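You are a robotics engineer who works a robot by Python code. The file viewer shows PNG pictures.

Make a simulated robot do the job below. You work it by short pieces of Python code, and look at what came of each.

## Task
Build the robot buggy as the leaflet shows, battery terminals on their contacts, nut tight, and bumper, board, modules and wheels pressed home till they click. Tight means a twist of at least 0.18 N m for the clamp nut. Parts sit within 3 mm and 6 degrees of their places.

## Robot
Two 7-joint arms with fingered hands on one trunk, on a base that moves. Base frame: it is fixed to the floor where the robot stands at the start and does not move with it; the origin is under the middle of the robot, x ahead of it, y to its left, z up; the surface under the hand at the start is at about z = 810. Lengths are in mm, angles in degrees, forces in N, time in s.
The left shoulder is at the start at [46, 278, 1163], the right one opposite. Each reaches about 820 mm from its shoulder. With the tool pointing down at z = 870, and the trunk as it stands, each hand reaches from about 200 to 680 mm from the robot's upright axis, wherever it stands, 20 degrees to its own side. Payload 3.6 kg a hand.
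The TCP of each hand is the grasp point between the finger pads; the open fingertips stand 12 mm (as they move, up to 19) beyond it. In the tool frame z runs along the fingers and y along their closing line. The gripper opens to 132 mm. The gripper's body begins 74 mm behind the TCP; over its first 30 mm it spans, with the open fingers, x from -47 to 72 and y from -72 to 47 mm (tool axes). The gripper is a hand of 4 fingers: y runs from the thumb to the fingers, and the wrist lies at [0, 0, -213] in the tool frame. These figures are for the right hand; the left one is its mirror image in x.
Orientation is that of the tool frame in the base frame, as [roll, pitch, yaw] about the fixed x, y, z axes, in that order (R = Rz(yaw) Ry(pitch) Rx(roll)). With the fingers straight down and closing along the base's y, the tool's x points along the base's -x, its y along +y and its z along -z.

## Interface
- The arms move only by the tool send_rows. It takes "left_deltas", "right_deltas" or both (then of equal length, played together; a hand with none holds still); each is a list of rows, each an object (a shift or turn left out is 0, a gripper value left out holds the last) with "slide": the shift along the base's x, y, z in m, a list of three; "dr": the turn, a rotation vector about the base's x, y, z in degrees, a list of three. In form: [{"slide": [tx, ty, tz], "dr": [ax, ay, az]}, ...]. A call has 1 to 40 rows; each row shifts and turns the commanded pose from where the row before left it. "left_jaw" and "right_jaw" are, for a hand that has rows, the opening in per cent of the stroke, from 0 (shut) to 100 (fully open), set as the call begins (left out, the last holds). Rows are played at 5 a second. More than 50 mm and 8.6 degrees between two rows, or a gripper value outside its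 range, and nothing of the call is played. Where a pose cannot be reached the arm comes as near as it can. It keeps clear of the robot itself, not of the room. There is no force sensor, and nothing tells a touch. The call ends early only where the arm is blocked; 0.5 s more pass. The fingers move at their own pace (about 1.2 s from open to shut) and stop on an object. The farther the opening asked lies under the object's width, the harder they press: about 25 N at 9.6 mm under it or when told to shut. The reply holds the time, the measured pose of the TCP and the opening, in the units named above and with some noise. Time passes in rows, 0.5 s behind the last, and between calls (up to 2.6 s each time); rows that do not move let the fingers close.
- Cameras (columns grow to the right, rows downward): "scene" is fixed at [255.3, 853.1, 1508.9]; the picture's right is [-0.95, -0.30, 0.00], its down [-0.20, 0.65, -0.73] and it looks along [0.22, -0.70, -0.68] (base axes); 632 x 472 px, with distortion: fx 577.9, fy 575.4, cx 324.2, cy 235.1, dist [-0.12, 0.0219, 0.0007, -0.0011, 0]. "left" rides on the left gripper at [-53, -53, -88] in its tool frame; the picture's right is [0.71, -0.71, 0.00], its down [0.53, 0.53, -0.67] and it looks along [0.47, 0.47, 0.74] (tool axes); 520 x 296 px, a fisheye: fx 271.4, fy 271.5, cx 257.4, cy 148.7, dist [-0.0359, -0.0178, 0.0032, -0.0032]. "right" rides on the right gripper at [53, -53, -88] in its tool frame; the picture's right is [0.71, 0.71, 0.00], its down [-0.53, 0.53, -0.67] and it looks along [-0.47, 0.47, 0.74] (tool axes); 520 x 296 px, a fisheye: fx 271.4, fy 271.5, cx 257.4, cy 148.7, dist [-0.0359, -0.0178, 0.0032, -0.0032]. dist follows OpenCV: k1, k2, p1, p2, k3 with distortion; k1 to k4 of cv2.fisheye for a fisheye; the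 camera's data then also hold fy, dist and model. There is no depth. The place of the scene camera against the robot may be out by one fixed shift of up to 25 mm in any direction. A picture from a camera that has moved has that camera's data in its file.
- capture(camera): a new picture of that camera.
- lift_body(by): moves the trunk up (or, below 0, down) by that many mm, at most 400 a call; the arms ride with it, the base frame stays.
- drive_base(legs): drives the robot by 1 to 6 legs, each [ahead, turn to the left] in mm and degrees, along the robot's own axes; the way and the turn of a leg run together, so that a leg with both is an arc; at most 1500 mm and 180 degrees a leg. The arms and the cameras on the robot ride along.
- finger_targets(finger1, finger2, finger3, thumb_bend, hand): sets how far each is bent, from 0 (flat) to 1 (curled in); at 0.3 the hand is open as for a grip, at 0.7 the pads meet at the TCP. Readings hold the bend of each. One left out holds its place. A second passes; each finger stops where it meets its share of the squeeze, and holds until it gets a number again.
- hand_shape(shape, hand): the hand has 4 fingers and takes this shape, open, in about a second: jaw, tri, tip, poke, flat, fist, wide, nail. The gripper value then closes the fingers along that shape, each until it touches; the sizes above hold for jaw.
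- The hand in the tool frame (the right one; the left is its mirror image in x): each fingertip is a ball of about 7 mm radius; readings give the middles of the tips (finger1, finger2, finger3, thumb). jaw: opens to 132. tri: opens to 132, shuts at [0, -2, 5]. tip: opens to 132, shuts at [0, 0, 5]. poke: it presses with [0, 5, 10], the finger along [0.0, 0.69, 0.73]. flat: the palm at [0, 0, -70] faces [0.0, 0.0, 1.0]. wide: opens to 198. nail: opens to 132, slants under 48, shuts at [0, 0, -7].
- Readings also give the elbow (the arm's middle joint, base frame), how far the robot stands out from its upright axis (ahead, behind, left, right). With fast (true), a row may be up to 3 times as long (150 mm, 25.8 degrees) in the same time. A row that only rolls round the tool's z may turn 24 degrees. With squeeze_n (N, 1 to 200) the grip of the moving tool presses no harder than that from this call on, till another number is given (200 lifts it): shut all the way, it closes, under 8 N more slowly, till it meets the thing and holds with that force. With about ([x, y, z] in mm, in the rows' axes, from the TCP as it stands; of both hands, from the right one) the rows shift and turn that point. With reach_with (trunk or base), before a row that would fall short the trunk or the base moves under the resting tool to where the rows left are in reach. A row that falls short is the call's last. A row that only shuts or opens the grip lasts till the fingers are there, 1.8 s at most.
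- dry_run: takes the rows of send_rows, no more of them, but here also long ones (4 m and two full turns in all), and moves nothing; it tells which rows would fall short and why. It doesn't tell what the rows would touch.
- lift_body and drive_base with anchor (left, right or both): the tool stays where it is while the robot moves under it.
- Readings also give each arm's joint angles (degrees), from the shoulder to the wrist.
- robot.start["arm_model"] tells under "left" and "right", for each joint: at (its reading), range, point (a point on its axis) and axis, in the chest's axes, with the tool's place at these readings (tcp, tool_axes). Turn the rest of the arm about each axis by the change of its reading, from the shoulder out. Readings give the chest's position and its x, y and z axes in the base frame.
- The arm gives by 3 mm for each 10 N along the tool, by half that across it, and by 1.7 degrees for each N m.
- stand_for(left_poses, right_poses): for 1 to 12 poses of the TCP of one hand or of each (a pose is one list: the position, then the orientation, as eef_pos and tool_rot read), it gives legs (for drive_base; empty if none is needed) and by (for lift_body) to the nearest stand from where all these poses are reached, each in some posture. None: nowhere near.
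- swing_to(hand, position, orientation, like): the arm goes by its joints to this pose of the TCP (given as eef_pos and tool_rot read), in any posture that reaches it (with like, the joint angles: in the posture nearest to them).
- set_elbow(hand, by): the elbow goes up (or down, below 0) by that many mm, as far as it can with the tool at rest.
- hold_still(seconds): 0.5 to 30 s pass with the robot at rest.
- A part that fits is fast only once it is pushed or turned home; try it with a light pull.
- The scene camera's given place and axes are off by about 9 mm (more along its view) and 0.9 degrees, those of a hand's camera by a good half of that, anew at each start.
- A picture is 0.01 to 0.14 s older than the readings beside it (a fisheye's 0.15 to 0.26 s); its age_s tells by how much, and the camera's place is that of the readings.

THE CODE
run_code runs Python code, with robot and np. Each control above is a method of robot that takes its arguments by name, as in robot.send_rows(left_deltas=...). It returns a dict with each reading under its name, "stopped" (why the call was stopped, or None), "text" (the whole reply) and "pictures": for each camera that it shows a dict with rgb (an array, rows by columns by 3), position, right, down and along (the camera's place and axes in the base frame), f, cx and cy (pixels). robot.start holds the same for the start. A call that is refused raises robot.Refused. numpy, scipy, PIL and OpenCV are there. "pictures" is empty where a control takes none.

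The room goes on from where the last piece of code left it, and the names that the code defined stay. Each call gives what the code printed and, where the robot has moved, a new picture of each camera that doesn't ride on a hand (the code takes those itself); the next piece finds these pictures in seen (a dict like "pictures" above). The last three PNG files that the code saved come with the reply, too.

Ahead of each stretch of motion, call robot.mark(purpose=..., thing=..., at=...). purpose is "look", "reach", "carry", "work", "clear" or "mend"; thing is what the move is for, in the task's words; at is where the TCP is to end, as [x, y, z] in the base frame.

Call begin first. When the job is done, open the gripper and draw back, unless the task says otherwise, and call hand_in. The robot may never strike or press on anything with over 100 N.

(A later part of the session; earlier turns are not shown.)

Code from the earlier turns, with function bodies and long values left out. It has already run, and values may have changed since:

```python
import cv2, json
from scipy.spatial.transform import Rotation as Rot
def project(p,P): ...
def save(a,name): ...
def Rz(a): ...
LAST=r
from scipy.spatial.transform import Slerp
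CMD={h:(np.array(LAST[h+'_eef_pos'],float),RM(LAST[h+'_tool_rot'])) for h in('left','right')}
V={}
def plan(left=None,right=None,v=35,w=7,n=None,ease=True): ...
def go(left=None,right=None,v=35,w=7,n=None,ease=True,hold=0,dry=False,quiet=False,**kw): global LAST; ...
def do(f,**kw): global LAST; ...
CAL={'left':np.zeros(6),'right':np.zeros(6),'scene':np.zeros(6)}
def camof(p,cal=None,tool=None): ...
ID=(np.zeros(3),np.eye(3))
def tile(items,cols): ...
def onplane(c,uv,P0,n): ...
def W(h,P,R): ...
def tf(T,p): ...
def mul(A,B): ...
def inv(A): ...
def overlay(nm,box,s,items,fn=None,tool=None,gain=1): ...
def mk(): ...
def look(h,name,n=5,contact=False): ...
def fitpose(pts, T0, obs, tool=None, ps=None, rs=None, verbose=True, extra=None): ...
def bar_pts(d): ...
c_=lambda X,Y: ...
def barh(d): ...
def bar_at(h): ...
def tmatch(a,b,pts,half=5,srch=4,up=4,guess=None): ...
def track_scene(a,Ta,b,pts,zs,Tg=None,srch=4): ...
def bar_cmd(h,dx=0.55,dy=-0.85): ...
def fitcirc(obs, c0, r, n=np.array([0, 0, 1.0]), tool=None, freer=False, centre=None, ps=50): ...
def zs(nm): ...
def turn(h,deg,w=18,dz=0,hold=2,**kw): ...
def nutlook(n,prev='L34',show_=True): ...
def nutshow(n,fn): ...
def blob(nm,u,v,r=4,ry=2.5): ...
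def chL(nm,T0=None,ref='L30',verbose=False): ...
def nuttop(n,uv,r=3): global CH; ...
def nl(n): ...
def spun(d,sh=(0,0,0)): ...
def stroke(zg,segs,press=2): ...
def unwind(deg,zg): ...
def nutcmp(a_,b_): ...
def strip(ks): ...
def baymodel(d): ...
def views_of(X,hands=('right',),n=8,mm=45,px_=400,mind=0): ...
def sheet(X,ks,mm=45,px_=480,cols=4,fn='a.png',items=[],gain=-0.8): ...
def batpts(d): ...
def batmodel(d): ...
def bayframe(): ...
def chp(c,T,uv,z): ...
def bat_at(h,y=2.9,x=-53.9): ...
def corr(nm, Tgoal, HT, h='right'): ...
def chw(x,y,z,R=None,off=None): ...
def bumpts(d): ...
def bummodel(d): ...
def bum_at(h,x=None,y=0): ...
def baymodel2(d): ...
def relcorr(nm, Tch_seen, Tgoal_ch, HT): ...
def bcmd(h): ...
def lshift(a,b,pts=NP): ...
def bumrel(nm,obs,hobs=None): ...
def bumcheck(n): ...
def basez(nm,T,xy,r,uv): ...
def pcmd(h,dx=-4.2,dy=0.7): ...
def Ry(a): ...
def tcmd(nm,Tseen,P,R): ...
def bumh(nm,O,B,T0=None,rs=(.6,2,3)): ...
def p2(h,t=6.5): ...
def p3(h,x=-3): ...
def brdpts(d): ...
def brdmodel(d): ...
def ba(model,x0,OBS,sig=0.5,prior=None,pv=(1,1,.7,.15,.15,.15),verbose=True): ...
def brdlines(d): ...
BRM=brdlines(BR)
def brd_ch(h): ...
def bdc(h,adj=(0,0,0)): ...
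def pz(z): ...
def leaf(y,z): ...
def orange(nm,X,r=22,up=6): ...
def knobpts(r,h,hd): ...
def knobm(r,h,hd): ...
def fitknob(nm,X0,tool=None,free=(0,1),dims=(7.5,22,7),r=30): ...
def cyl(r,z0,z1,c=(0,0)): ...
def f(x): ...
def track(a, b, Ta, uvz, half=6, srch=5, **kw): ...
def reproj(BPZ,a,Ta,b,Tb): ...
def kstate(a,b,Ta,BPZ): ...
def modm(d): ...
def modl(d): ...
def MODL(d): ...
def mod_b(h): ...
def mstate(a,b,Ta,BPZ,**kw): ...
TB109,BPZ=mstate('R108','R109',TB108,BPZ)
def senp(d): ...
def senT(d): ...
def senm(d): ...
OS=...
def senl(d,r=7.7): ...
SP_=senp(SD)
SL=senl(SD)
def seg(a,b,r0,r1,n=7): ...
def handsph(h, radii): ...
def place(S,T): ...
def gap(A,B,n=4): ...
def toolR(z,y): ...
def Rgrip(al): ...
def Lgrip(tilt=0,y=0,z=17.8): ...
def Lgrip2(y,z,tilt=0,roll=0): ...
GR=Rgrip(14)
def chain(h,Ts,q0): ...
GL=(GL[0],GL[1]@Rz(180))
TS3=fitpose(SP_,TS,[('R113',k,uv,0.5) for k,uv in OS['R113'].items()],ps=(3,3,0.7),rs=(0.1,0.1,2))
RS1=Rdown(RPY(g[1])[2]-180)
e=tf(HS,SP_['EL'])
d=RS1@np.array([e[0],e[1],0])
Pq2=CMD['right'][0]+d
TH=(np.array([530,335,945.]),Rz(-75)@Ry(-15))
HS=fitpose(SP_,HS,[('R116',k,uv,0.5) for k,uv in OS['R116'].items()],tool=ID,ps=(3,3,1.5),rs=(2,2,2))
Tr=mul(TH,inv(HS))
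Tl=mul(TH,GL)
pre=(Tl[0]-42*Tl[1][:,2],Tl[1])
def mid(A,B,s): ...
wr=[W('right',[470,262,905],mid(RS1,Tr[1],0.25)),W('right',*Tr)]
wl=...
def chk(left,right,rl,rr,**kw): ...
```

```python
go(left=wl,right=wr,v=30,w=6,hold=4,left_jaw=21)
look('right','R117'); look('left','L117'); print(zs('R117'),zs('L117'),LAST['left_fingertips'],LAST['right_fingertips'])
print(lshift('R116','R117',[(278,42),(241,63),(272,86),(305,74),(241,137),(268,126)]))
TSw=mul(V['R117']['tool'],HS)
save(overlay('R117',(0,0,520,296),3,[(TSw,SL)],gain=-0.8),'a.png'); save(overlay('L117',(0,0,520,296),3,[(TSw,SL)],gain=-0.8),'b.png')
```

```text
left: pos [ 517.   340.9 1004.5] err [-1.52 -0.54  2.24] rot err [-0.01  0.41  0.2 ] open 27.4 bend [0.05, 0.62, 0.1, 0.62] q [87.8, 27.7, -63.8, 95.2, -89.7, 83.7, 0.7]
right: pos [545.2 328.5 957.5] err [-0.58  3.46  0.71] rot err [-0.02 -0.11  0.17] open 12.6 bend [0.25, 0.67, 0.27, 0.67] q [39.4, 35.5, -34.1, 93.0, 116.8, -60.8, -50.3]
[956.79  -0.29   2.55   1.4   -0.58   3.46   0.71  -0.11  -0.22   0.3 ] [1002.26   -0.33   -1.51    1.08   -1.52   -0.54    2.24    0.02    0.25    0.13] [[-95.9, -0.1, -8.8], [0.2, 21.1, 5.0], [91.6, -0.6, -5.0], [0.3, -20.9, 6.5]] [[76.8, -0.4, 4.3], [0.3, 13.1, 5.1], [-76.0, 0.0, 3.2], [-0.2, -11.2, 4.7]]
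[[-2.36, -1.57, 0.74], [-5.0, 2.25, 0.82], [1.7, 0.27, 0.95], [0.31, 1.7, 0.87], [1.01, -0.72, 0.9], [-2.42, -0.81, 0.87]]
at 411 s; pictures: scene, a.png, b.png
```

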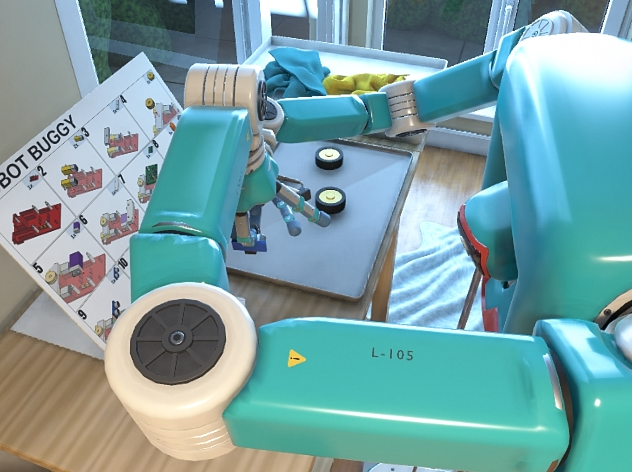

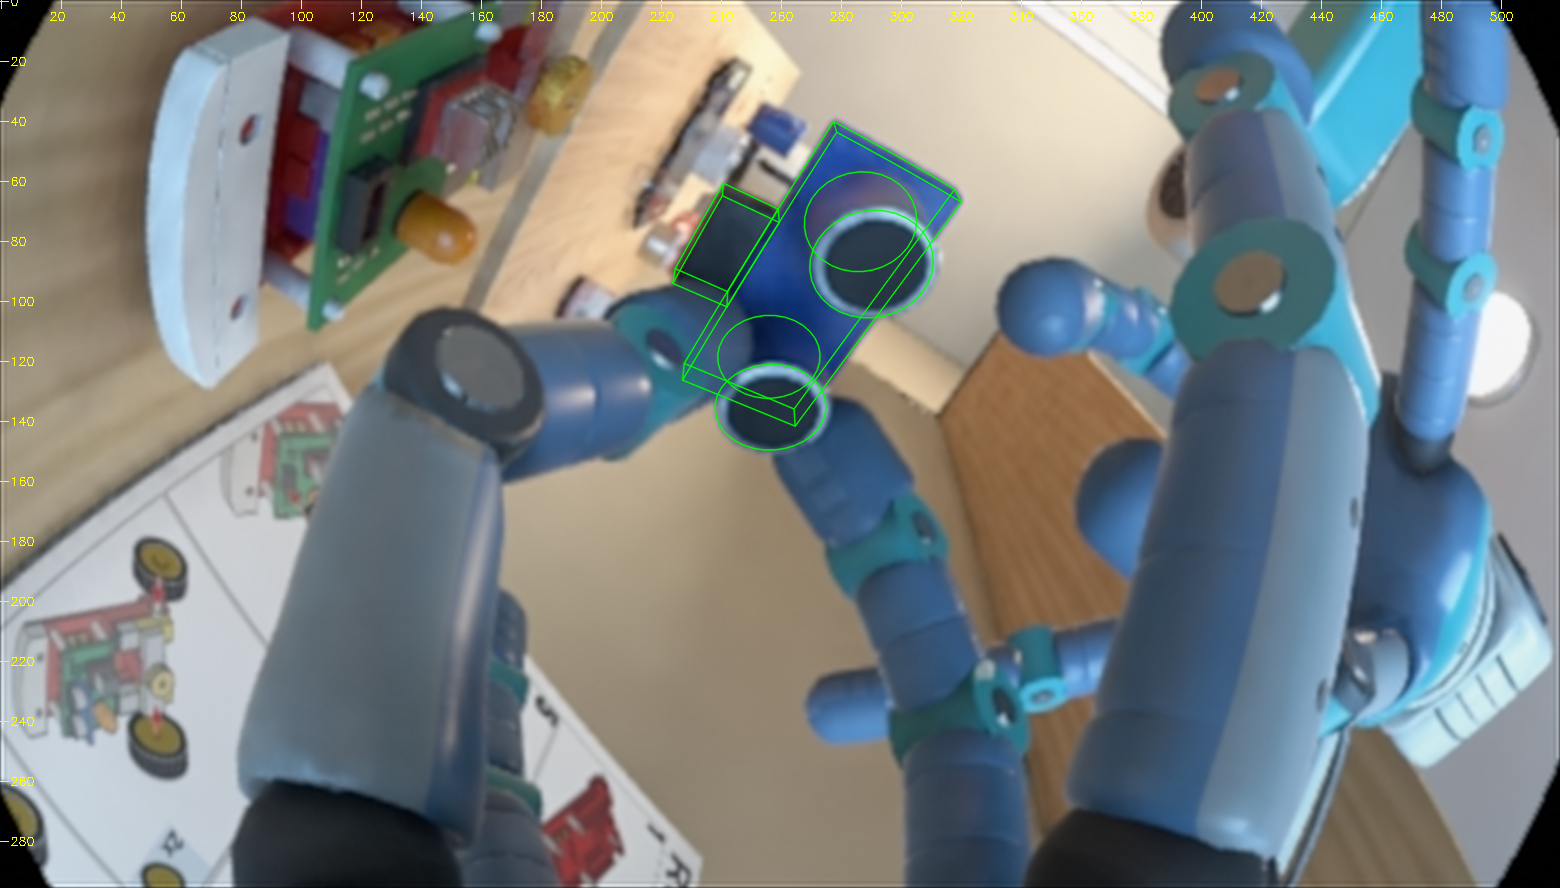

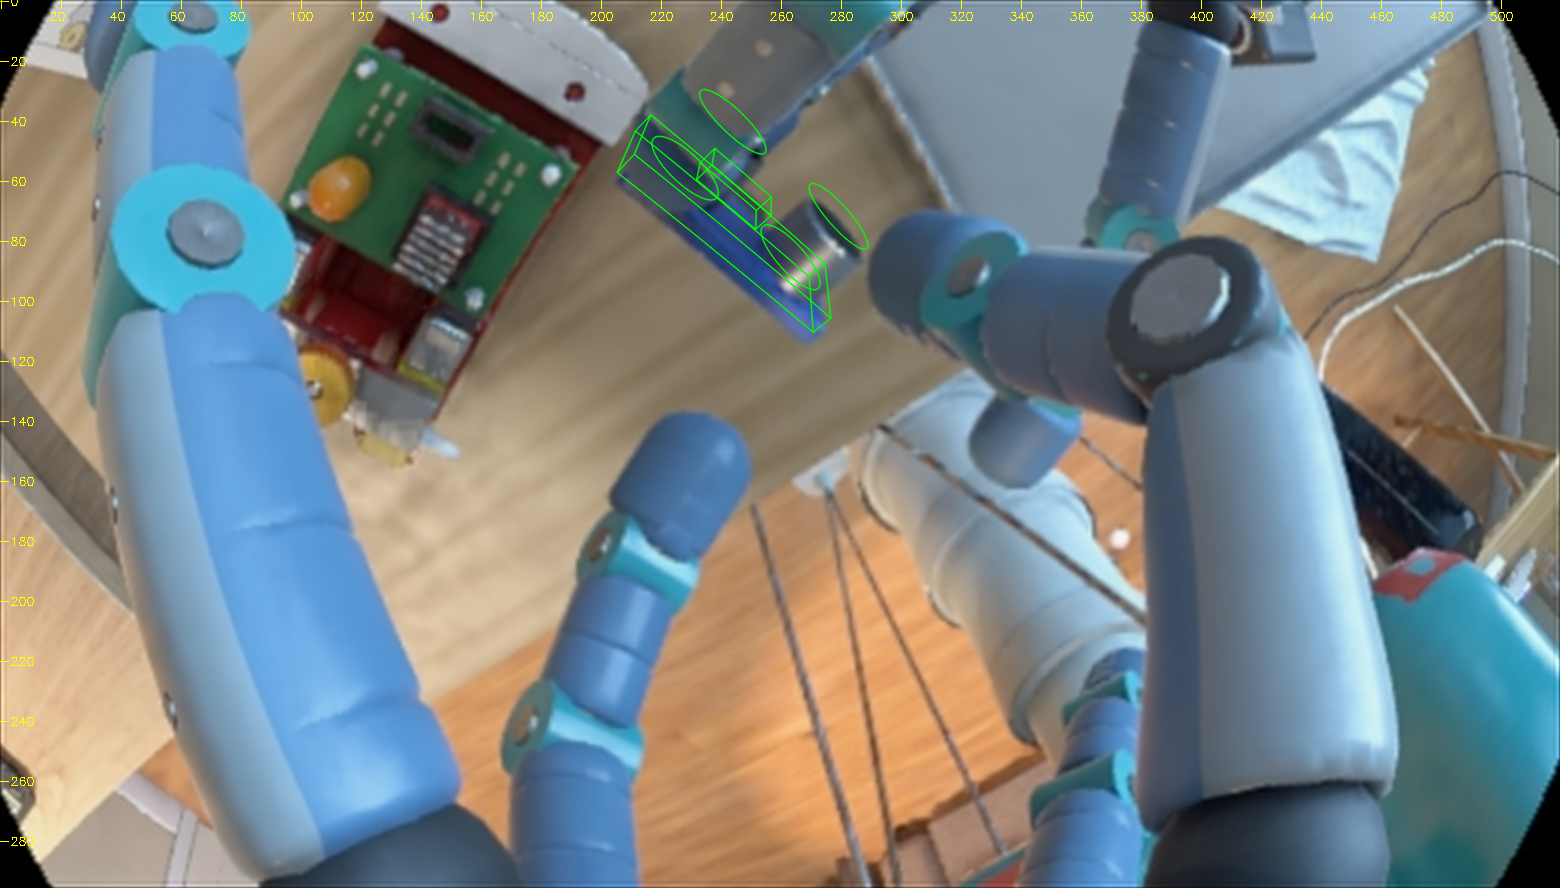

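```python
save(overlay('L117',(195,25,305,125),13,[],gain=-0.6),'a.png')
TLw=V['L117']['tool']; cR=camof(V['R117']); 
tips=tf(TLw,V['L117']['tips']); print(project(cR,tips), 7*cR['f']/np.linalg.norm(tips-cR['position'],axis=1))
a=overlay('R117',(260,50,420,210),8,[],gain=-0.7)
for t in tips[[1,3]]:
    uv=project(cR,t); rr=7*cR['f']/np.linalg.norm(t-cR['position']); cv2.circle(a,tuple(((uv-[260,50]+0.5)*8).astype(int)),int(rr*8),(255,0,255),1)
save(a,'b.png'); print(CAL)
```

```text
[[276.62 232.3 ]
 [348.33 102.34]
 [481.08   3.39]
 [373.19 156.03]] [10.04 13.02 13.52 16.64]
{'left': array([ 3.4 ,  8.73,  4.31,  0.01, -0.06,  0.27]), 'right': array([-0.79,  4.22,  1.98, -0.04, -0.25,  0.04]), 'scene': array([ -2.18, -12.82, -21.92,  -0.46,   0.14,   1.21])}
at 411 s; pictures: a.png, b.png
```

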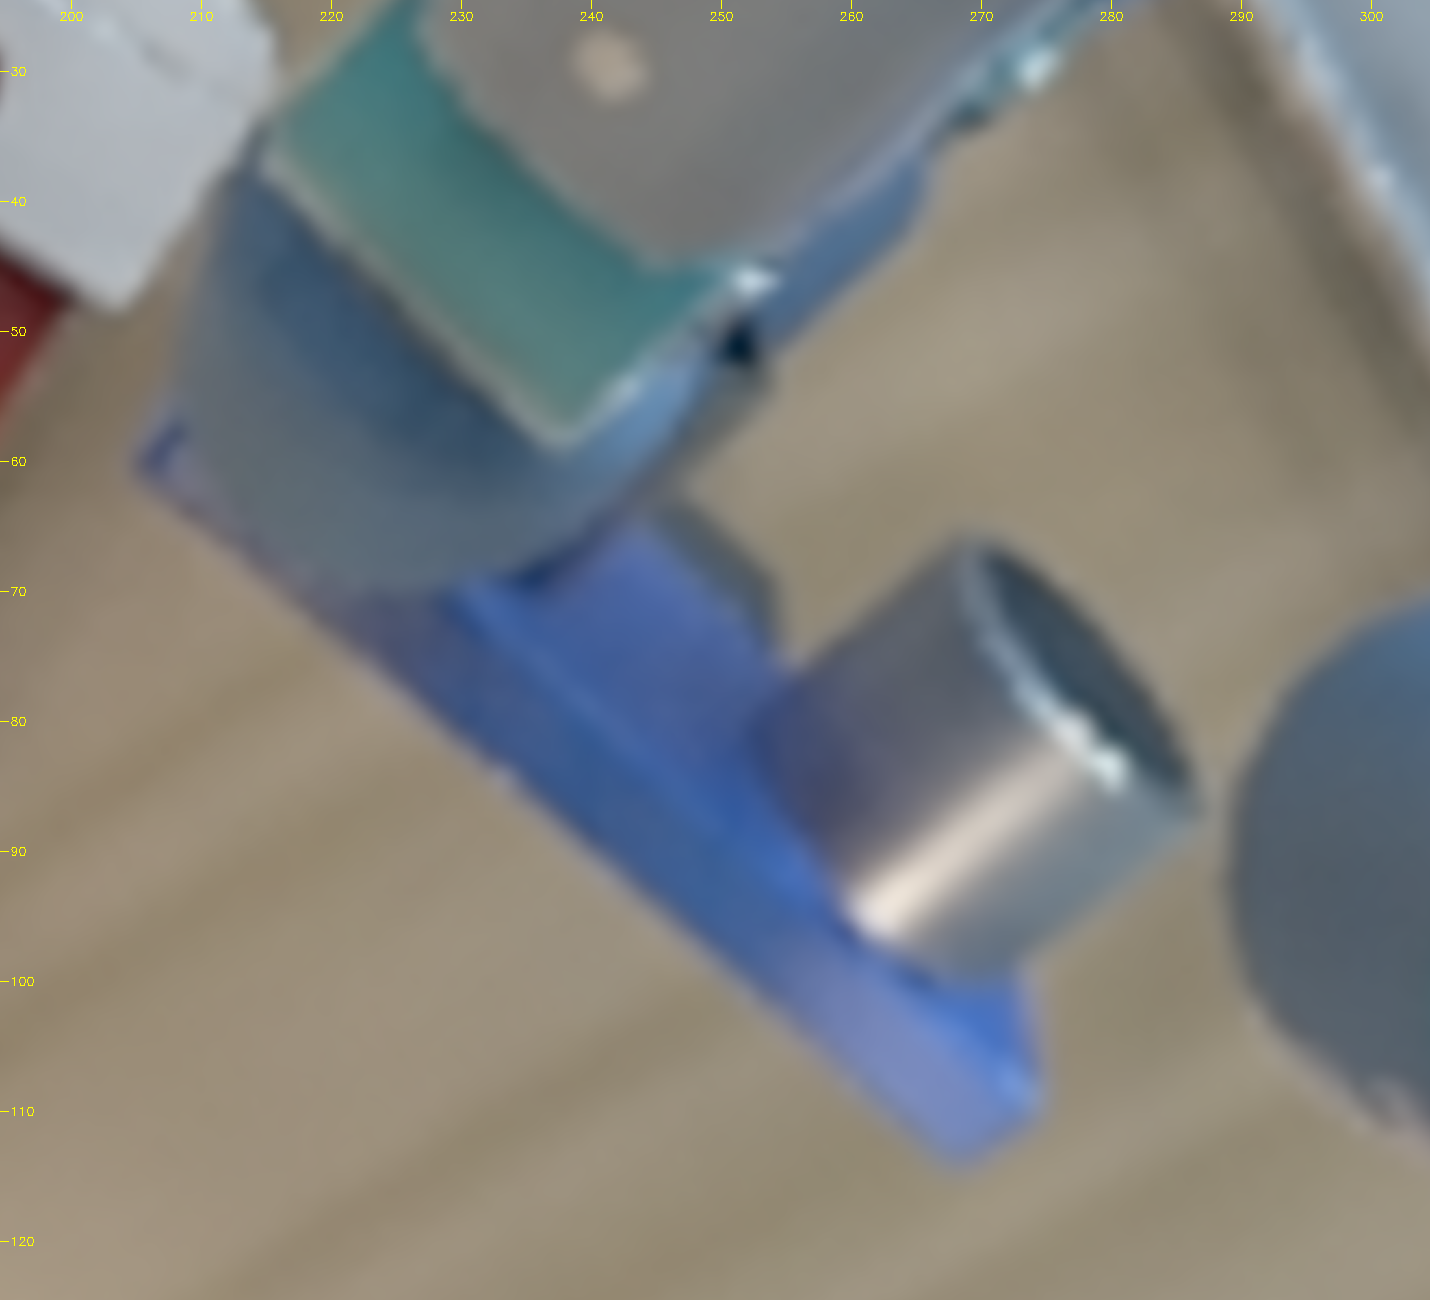

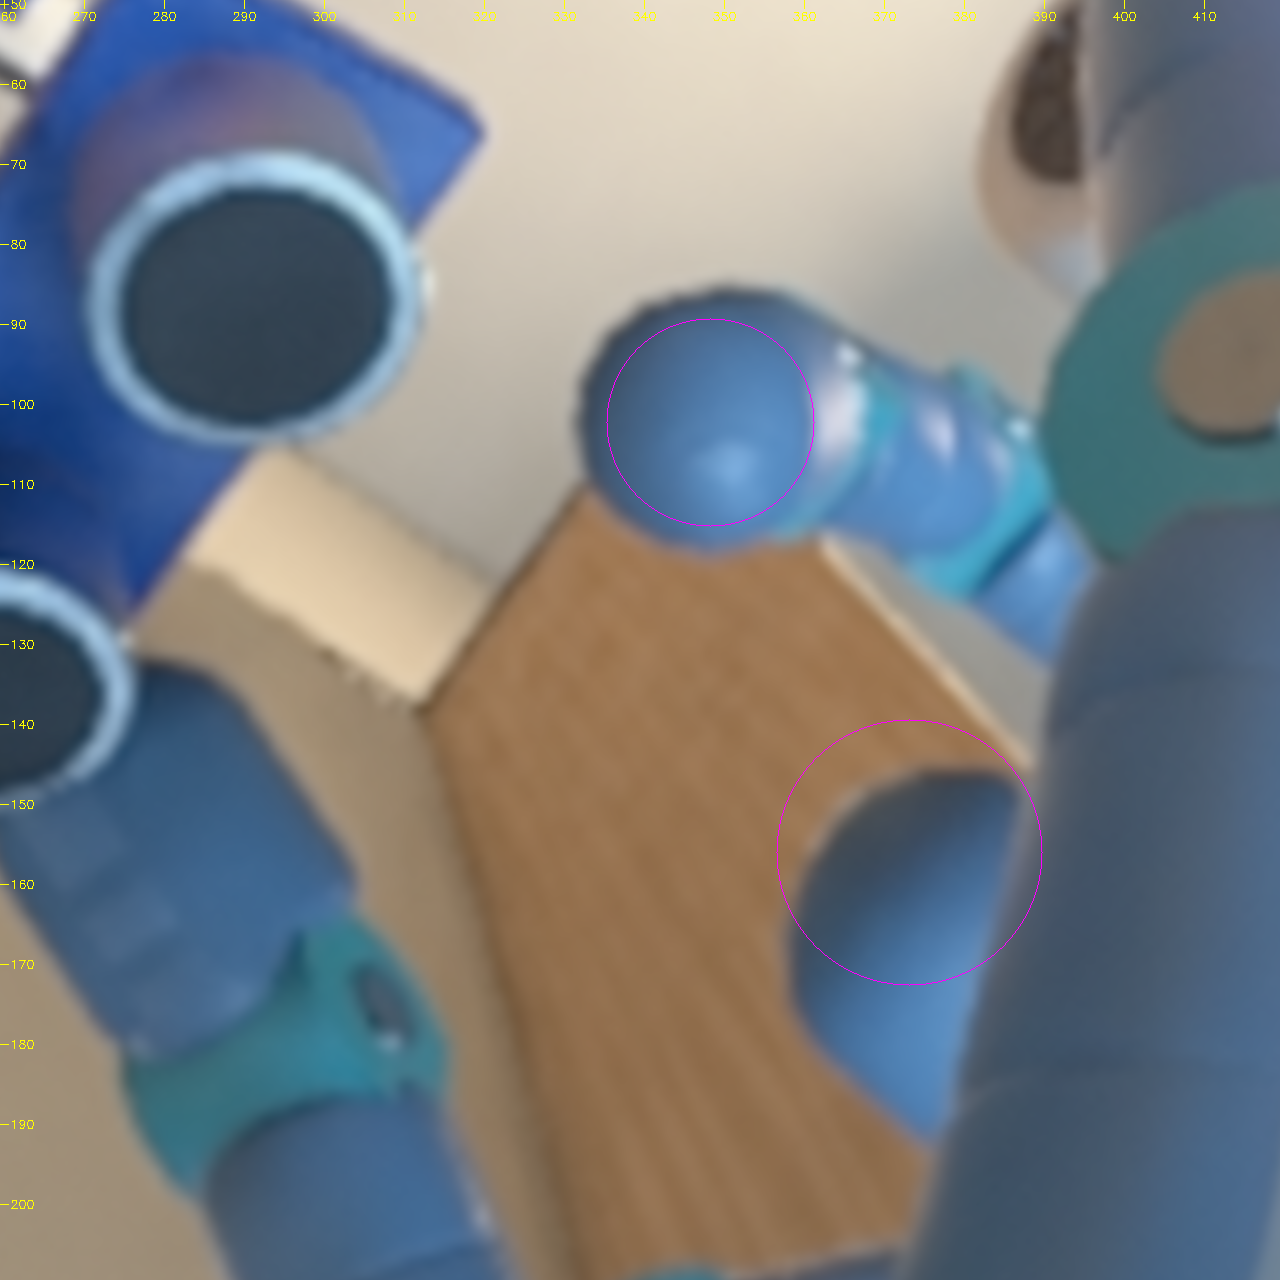

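```python
ob=[('L117','TbL',(204.7,60.3)),('L117','TbR',(268.5,114.5)),('L117','TfR',(275,109.5)),('L117','ER',(278.3,76.7)),('L117','PfR',(254.3,69.5))]
def ex(t):
    dd=t[0]-TSw[0]; return np.r_[(project(cR,tips[1]-dd)-[348,102])/1.5,(project(cR,tips[3]-dd)-[379.5,166.5])/4]
TSl=fitpose(SP_,TSw,ob,ps=(3,3,3),rs=(0.7,0.7,0.7),extra=ex)
x=mul(inv(TSl),V['L117']['tool']); print('left tool in sensor',x[0],np.degrees(Rot.from_matrix(x[1]@GL[1].T).as_rotvec()))
g=relcorr('L117',TSl,(GL[0]+[0.3,0,-0.5],GL[1]),ID); print(g[0]-CMD['left'][0])
robot.mark(purpose='reach',thing='sensor',at=[float(v) for v in g[0]])
wl=[(g[0]-24*g[1][:,2],g[1]),g]
o=chk(wl,None,[95,21,92,21],[76,12,76,12],v=10)
go(left=wl,v=10,hold=3)
look('right','R118'); look('left','L118'); print(zs('L118'),LAST['left_fingertips'])
TSw=mul(V['R118']['tool'],HS)
save(overlay('R118',(200,0,400,190),7,[(TSw,SL)],gain=-0.8),'a.png'); save(overlay('L118',(150,20,370,200),7,[(TSl,SL)],gain=-0.7),'b.png')
```

```text
d [-1.45  1.84  0.24  0.51 -0.03 -0.94] +- [0.4  0.26 0.83 0.7  0.61 0.51]
res [('TbL', [-0.3, 0.4]), ('TbR', [0.3, -0.0]), ('TfR', [-0.3, 0.3]), ('ER', [-0.5, -0.9]), ('PfR', [0.8, -0.5])]
left tool in sensor [ 8.4  -8.68 57.42] [-0.36 -0.23  0.9 ]
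[  1.06  -8.47 -40.6 ]
rows 7 min gap (13.1, 'th', 'f2') lowest L 944 lowest R 918
left: pos [517.7 332.3 962.1] err [-1.88 -0.67  0.44] rot err [ 0.16  0.43 -0.12] open 27.4 bend [0.05, 0.62, 0.09, 0.62] q [85.1, 25.3, -67.1, 94.2, -93.7, 80.7, -0.3]
[961.66   0.14  -1.1    1.74  -1.88  -0.67   0.44   0.25   0.45   0.02] [[-95.9, -0.1, -8.8], [0.2, 21.1, 5.0], [90.8, -0.6, -6.2], [0.3, -20.9, 6.5]]
at 413 s; pictures: scene, a.png, b.png
```

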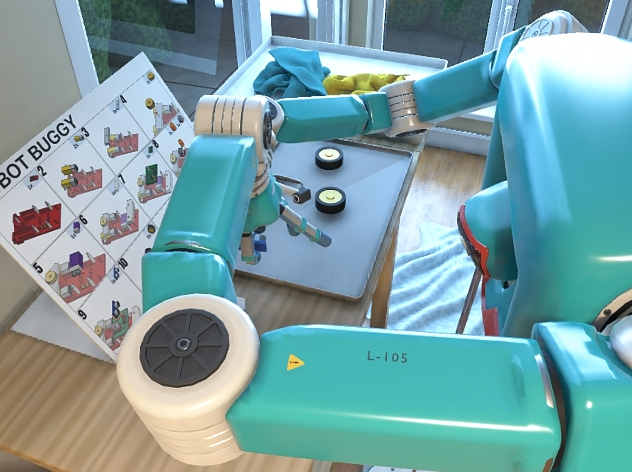

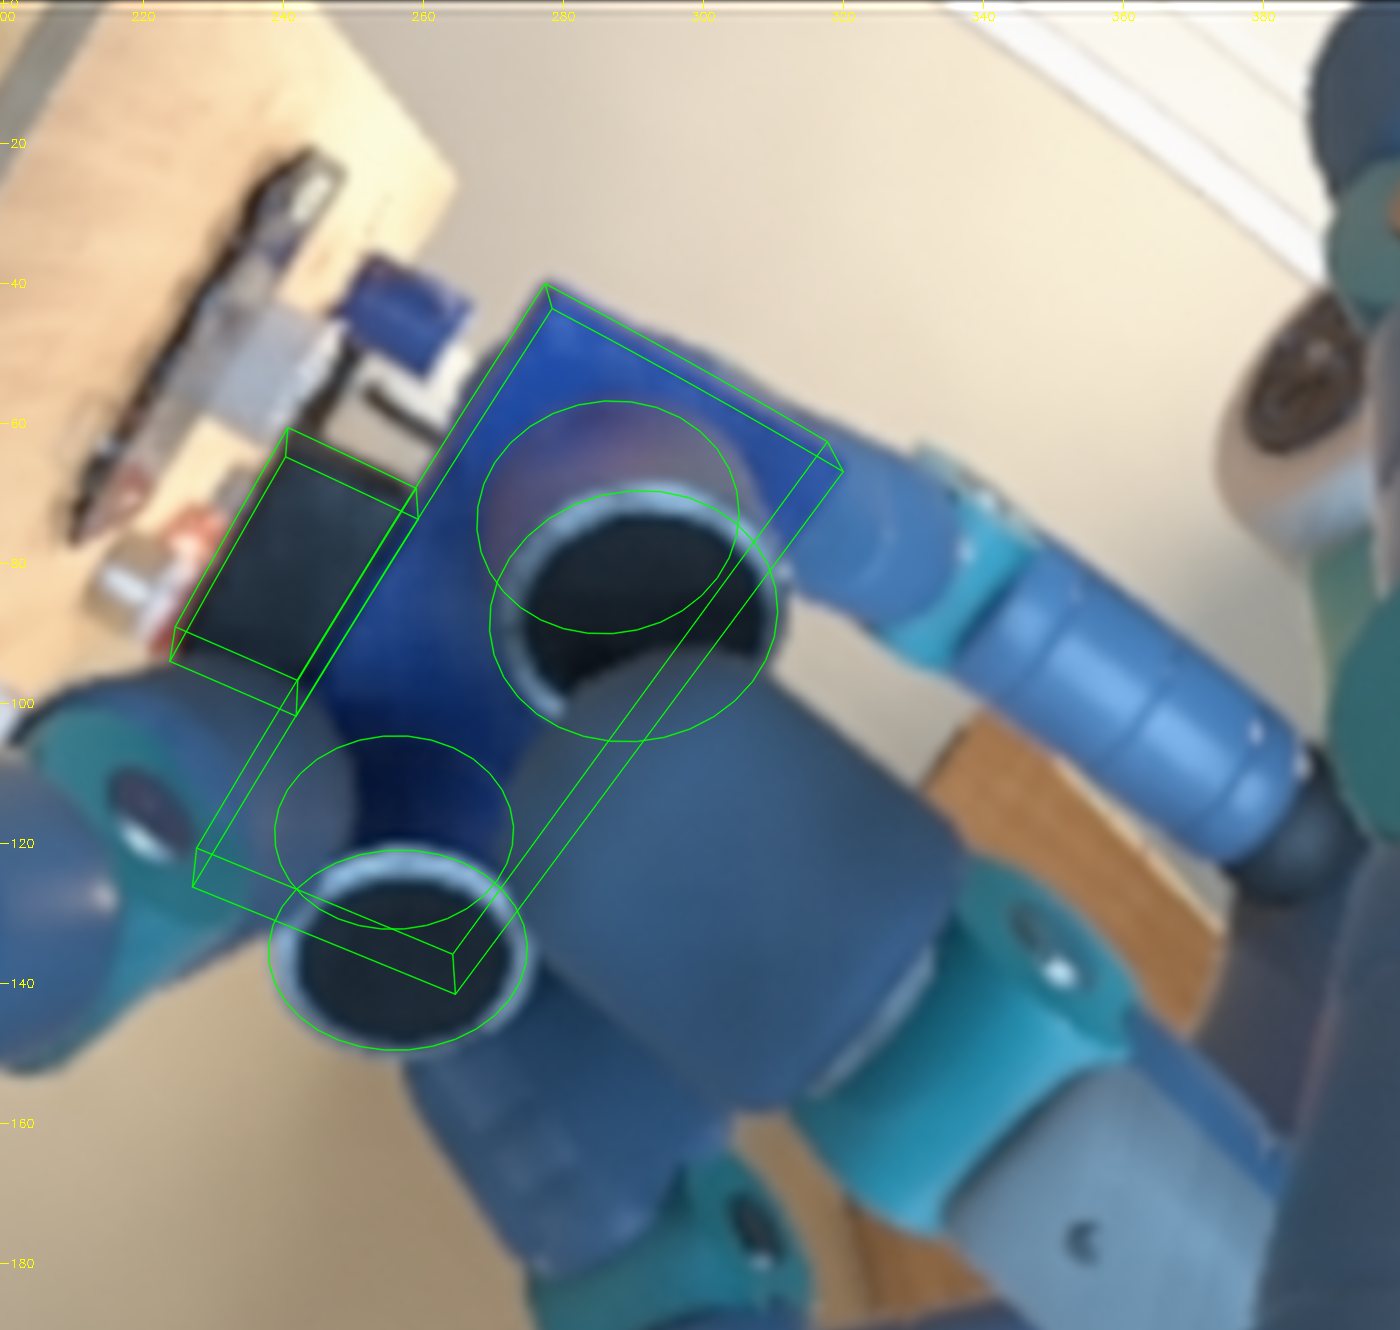

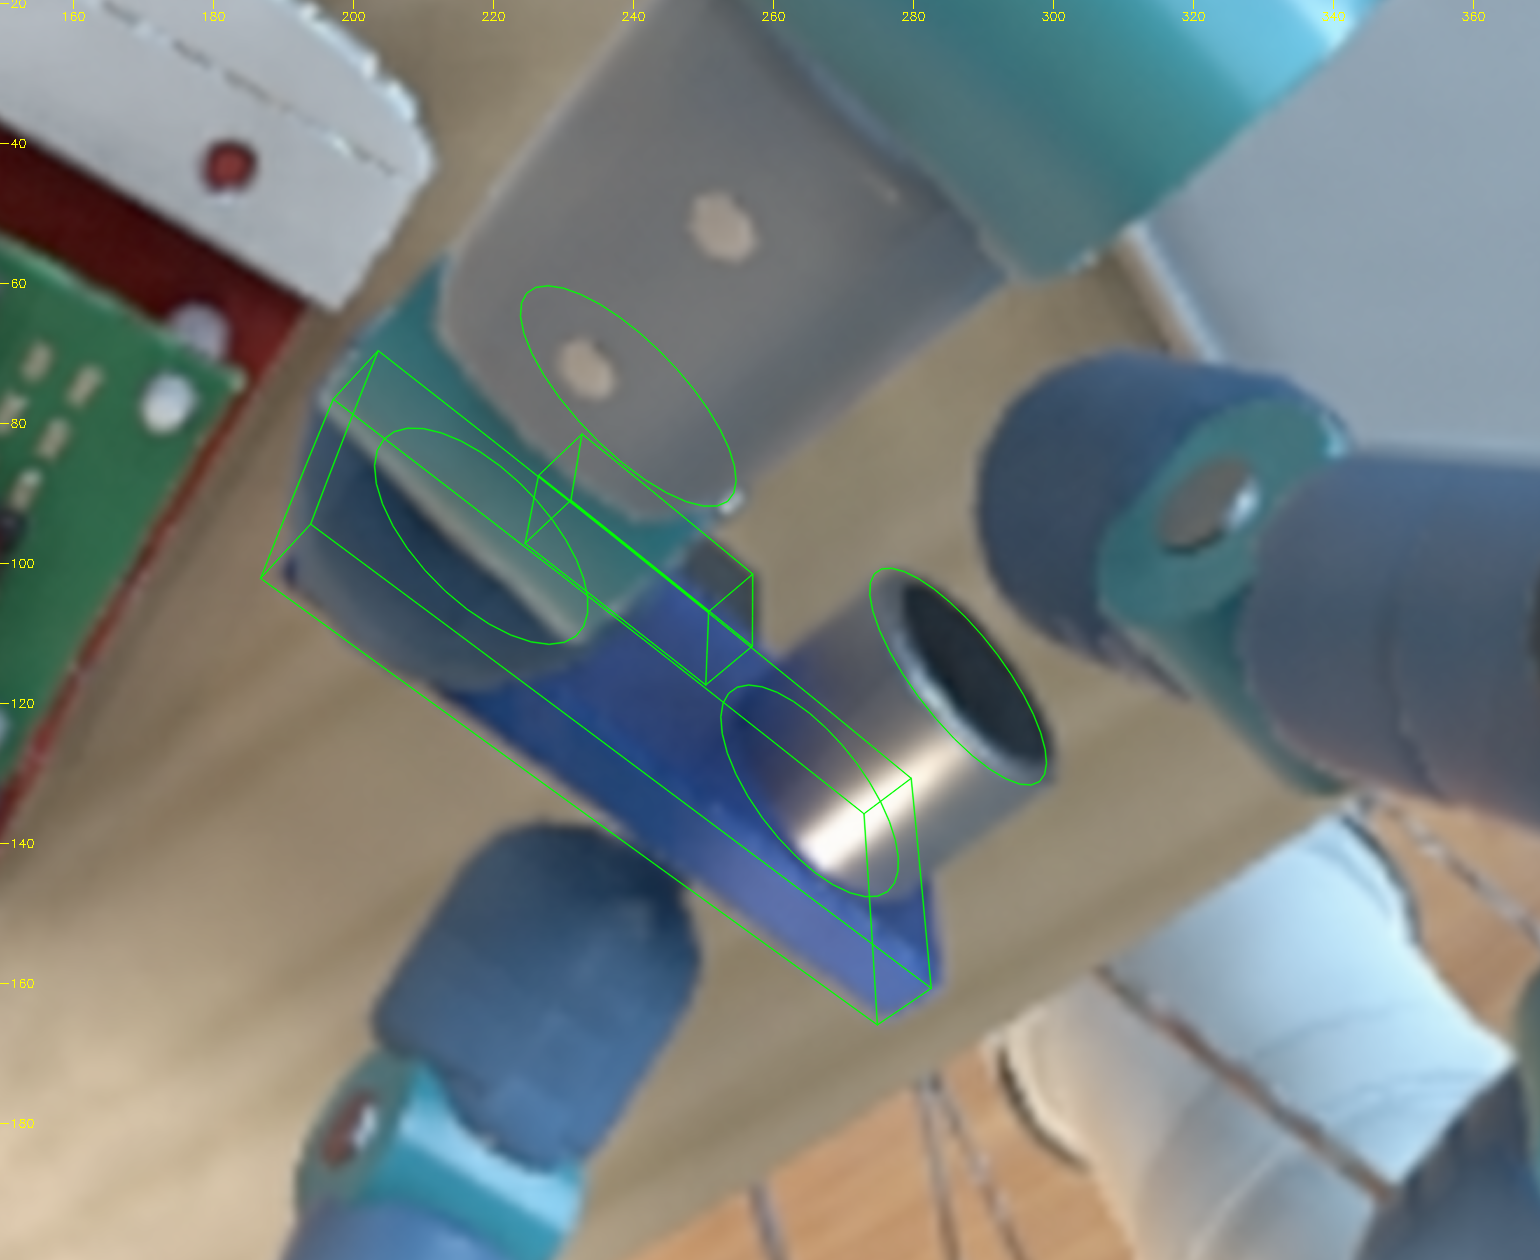

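```python
ob=[('L118','TbL',(189.5,102),1),('L118','TbR',(275.7,165.5)),('L118','TfR',(284.3,160)),('L118','ER',(287.7,116.3)),('L118','PfR',(257.5,101.5))]
TSl=fitpose(SP_,TSl,ob,ps=(3,3,3),rs=(0.7,0.7,0.7))
x=mul(inv(TSl),V['L118']['tool']); print('left tool in sensor',x[0],'tips',tf(x,V['L118']['tips'])[[1,3]])
c=camof(V['R118'])
for xs in (25,27,29): print(xs,tf(inv(TSw),onplane(c,np.array([295.5,116.5]),tf(TSw,[xs,0,0]),TSw[1][:,0])))
print('f2',tf(inv(TSw),onplane(c,np.array([279.,62.]),tf(TSw,[-15,0,0]),TSw[1][:,0])))
```

```text
d [-0.73 -0.32 -0.87  0.3  -0.21 -0.13] +- [0.48 0.21 0.8  0.58 0.58 0.44]
res [('TbL', [-0.3, 0.2]), ('TbR', [0.3, -0.1]), ('TfR', [-0.7, 0.2]), ('ER', [0.1, -0.4]), ('PfR', [0.5, 0.2])]
left tool in sensor [ 6.33 -8.97 17.11] tips [[-14.77  -9.25  12.12]
 [ 27.22  -9.27  10.6 ]]
25 [25.   -8.78 13.1 ]
27 [27.   -9.83 12.07]
29 [ 29.   -10.88  11.04]
f2 [-15.   -10.33   9.62]
at 413 s; pictures: none, as the robot has not moved
```

```python
go(left=[CMD['left']],n=1,hold=3,left_jaw=0,squeeze_n=12)
look('right','R119'); look('left','L119'); print(LAST['left_fingertips'],LAST['right_fingertips'])
save(tile([overlay('R119',(200,20,360,170),6,[(TSw,SL)],gain=-0.8),overlay('L119',(170,50,330,200),6,[(TSl,SL)],gain=-0.7)],2),'a.png')
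```

```text
left: pos [517.7 331.9 962.2] err [-1.88 -1.07  0.54] rot err [ 0.16  0.43 -0.12] open 13.2 bend [0.22, 0.67, 0.2, 0.66] q [85.1, 25.3, -67.1, 94.1, -93.7, 80.7, -0.2]
[[-80.6, 0.1, 1.4], [-0.3, 12.8, 4.5], [81.7, 0.2, 2.3], [-0.5, -12.8, 4.5]] [[76.8, -0.4, 4.3], [0.3, 13.1, 5.1], [-76.0, 0.0, 3.2], [-0.2, -11.2, 4.7]]
at 415 s; pictures: scene, a.png
```

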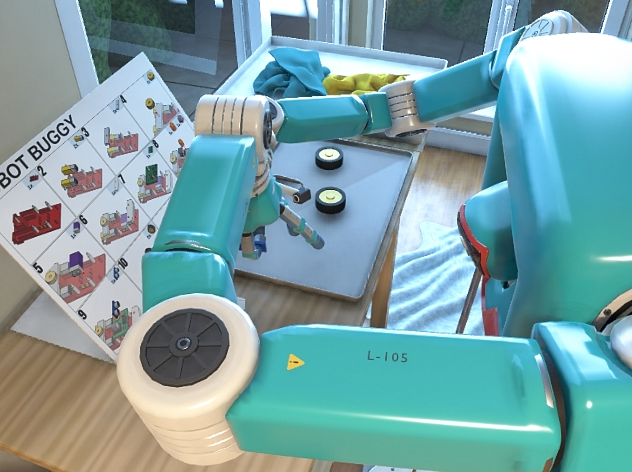

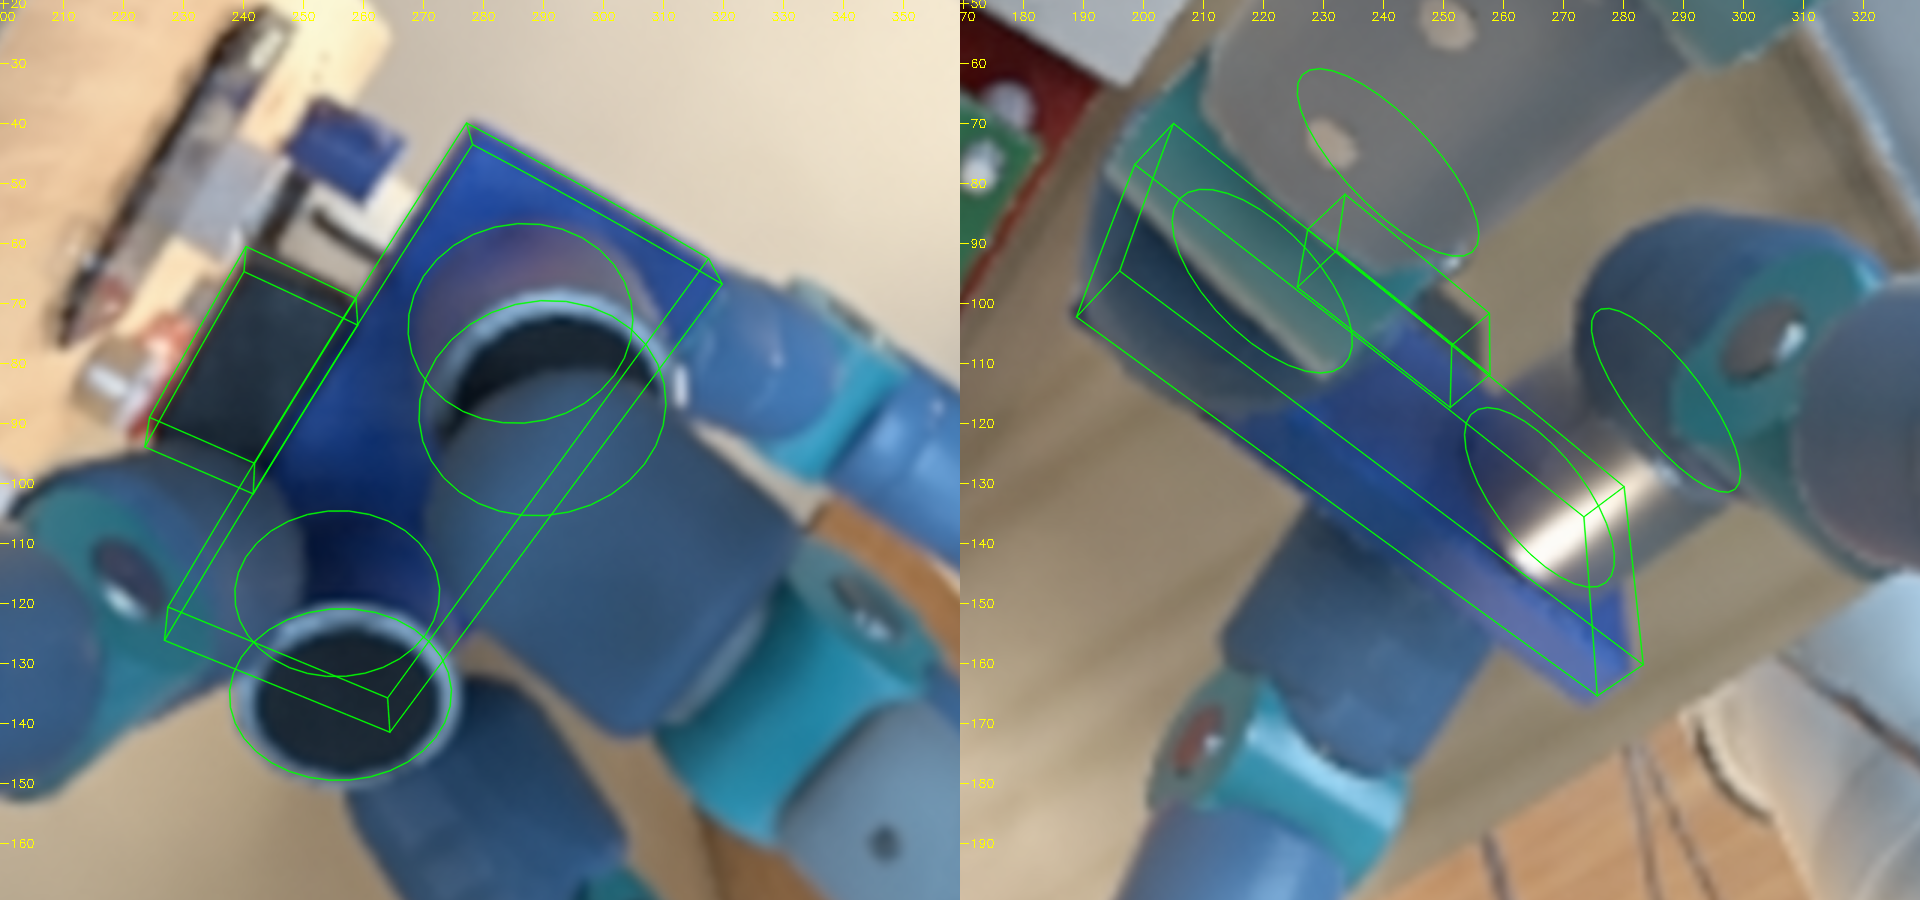

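```python
TBn=(TB109[0]+[-1.0,-0.8,0],TB109[1]); Xso=tf(TBn,[21,0,6.2])
Pc,Rc=CMD['right']
for back,dz,rot in [(60,0,0),(60,-20,0),(60,-20,10),(60,-25,20),(50,-30,15)]:
    R_=Rot.from_rotvec(np.radians(rot)*TH[1][:,1]*-1).as_matrix()@Rc; T=(Pc-back*Rc[:,2]+[0,0,dz],R_)
    c=camof(V['R119'],tool=T); A=place(handsph('right',[95,20,95,20]),T)
    Tl2=mul(mul(TBn,(np.array([21,0,8.6]),np.eye(3))),GL)
    print(back,dz,rot,T[0].round(0),R_[:,2].round(2),'cam',c['position'].round(0),project(c,np.array([Xso,tf(TBn,[21,0,25]),tf(TBn,[21,22,25]),tf(TBn,[21,-22,25])])).round(0).tolist(),round(np.linalg.norm(c['position']-Xso)),gap(A,place(handsph('left',[76,13,76,13]),Tl2),1),round(min((v[:,2]-v[:,3]).min() for v in A.values())))
```

```text
60 0 0 [562. 269. 971.] [-0.26  0.93 -0.24] cam [525. 164. 960.] [[150.0, 39.0], [167.0, 48.0], [160.0, 67.0], [174.0, 27.0]] 252 [(41.3, 'f3', 'cam')] 927
60 -20 0 [562. 269. 951.] [-0.26  0.93 -0.24] cam [525. 164. 940.] [[168.0, 49.0], [185.0, 58.0], [178.0, 77.0], [194.0, 37.0]] 245 [(46.8, 'f2', 'palm')] 907
60 -20 10 [562. 269. 951.] [-0.25  0.88 -0.4 ] cam [525. 163. 956.] [[194.0, 55.0], [210.0, 66.0], [201.0, 84.0], [219.0, 46.0]] 251 [(43.8, 'f2', 'palm')] 915
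60 -25 20 [562. 269. 946.] [-0.23  0.8  -0.55] cam [525. 166. 967.] [[223.0, 67.0], [237.0, 79.0], [228.0, 97.0], [247.0, 59.0]] 254 [(41.2, 'f2', 'palm')] 916
50 -30 15 [559. 278. 939.] [-0.24  0.84 -0.48] cam [522. 173. 952.] [[210.0, 68.0], [226.0, 80.0], [217.0, 99.0], [237.0, 60.0]] 241 [(33.8, 'f2', 'palm')] 906
at 415 s; pictures: none, as the robot has not moved
```

```python
R_=Rot.from_rotvec(np.radians(-18)*TH[1][:,1]).as_matrix()@Rc; Tob=(Pc-58*Rc[:,2]+[0,0,-24],R_)
robot.mark(purpose='clear',thing='sensor',at=[float(v) for v in Tob[0]])
go(right=[(Pc,Rc)],n=1,hold=0,right_jaw=21,quiet=True)
go(right=[(Pc-28*Rc[:,2],Rc),Tob],v=14,w=5,hold=2)
look('right','R120'); look('left','L120'); print(LAST['left_fingertips'])
save(overlay('L120',(160,40,330,190),8,[(TSl,SL)],gain=-0.7),'a.png'); save(overlay('R120',(170,20,400,220),7,[(TSl,SL),(TBn,BRM)],gain=-0.8),'b.png')
```

```text
right: pos [561.7 273.2 946.7] err [0.6  2.39 0.16] rot err [-0.   -0.04  0.04] open 28.6 bend [0.07, 0.62, 0.06, 0.61] q [45.8, 46.3, -38.5, 96.2, 110.8, -66.0, -41.7]
[[-76.9, -0.2, 4.5], [-0.3, 12.8, 4.5], [76.0, 0.2, 3.5], [-0.5, -12.8, 4.5]]
at 419 s; pictures: scene, a.png, b.png
```

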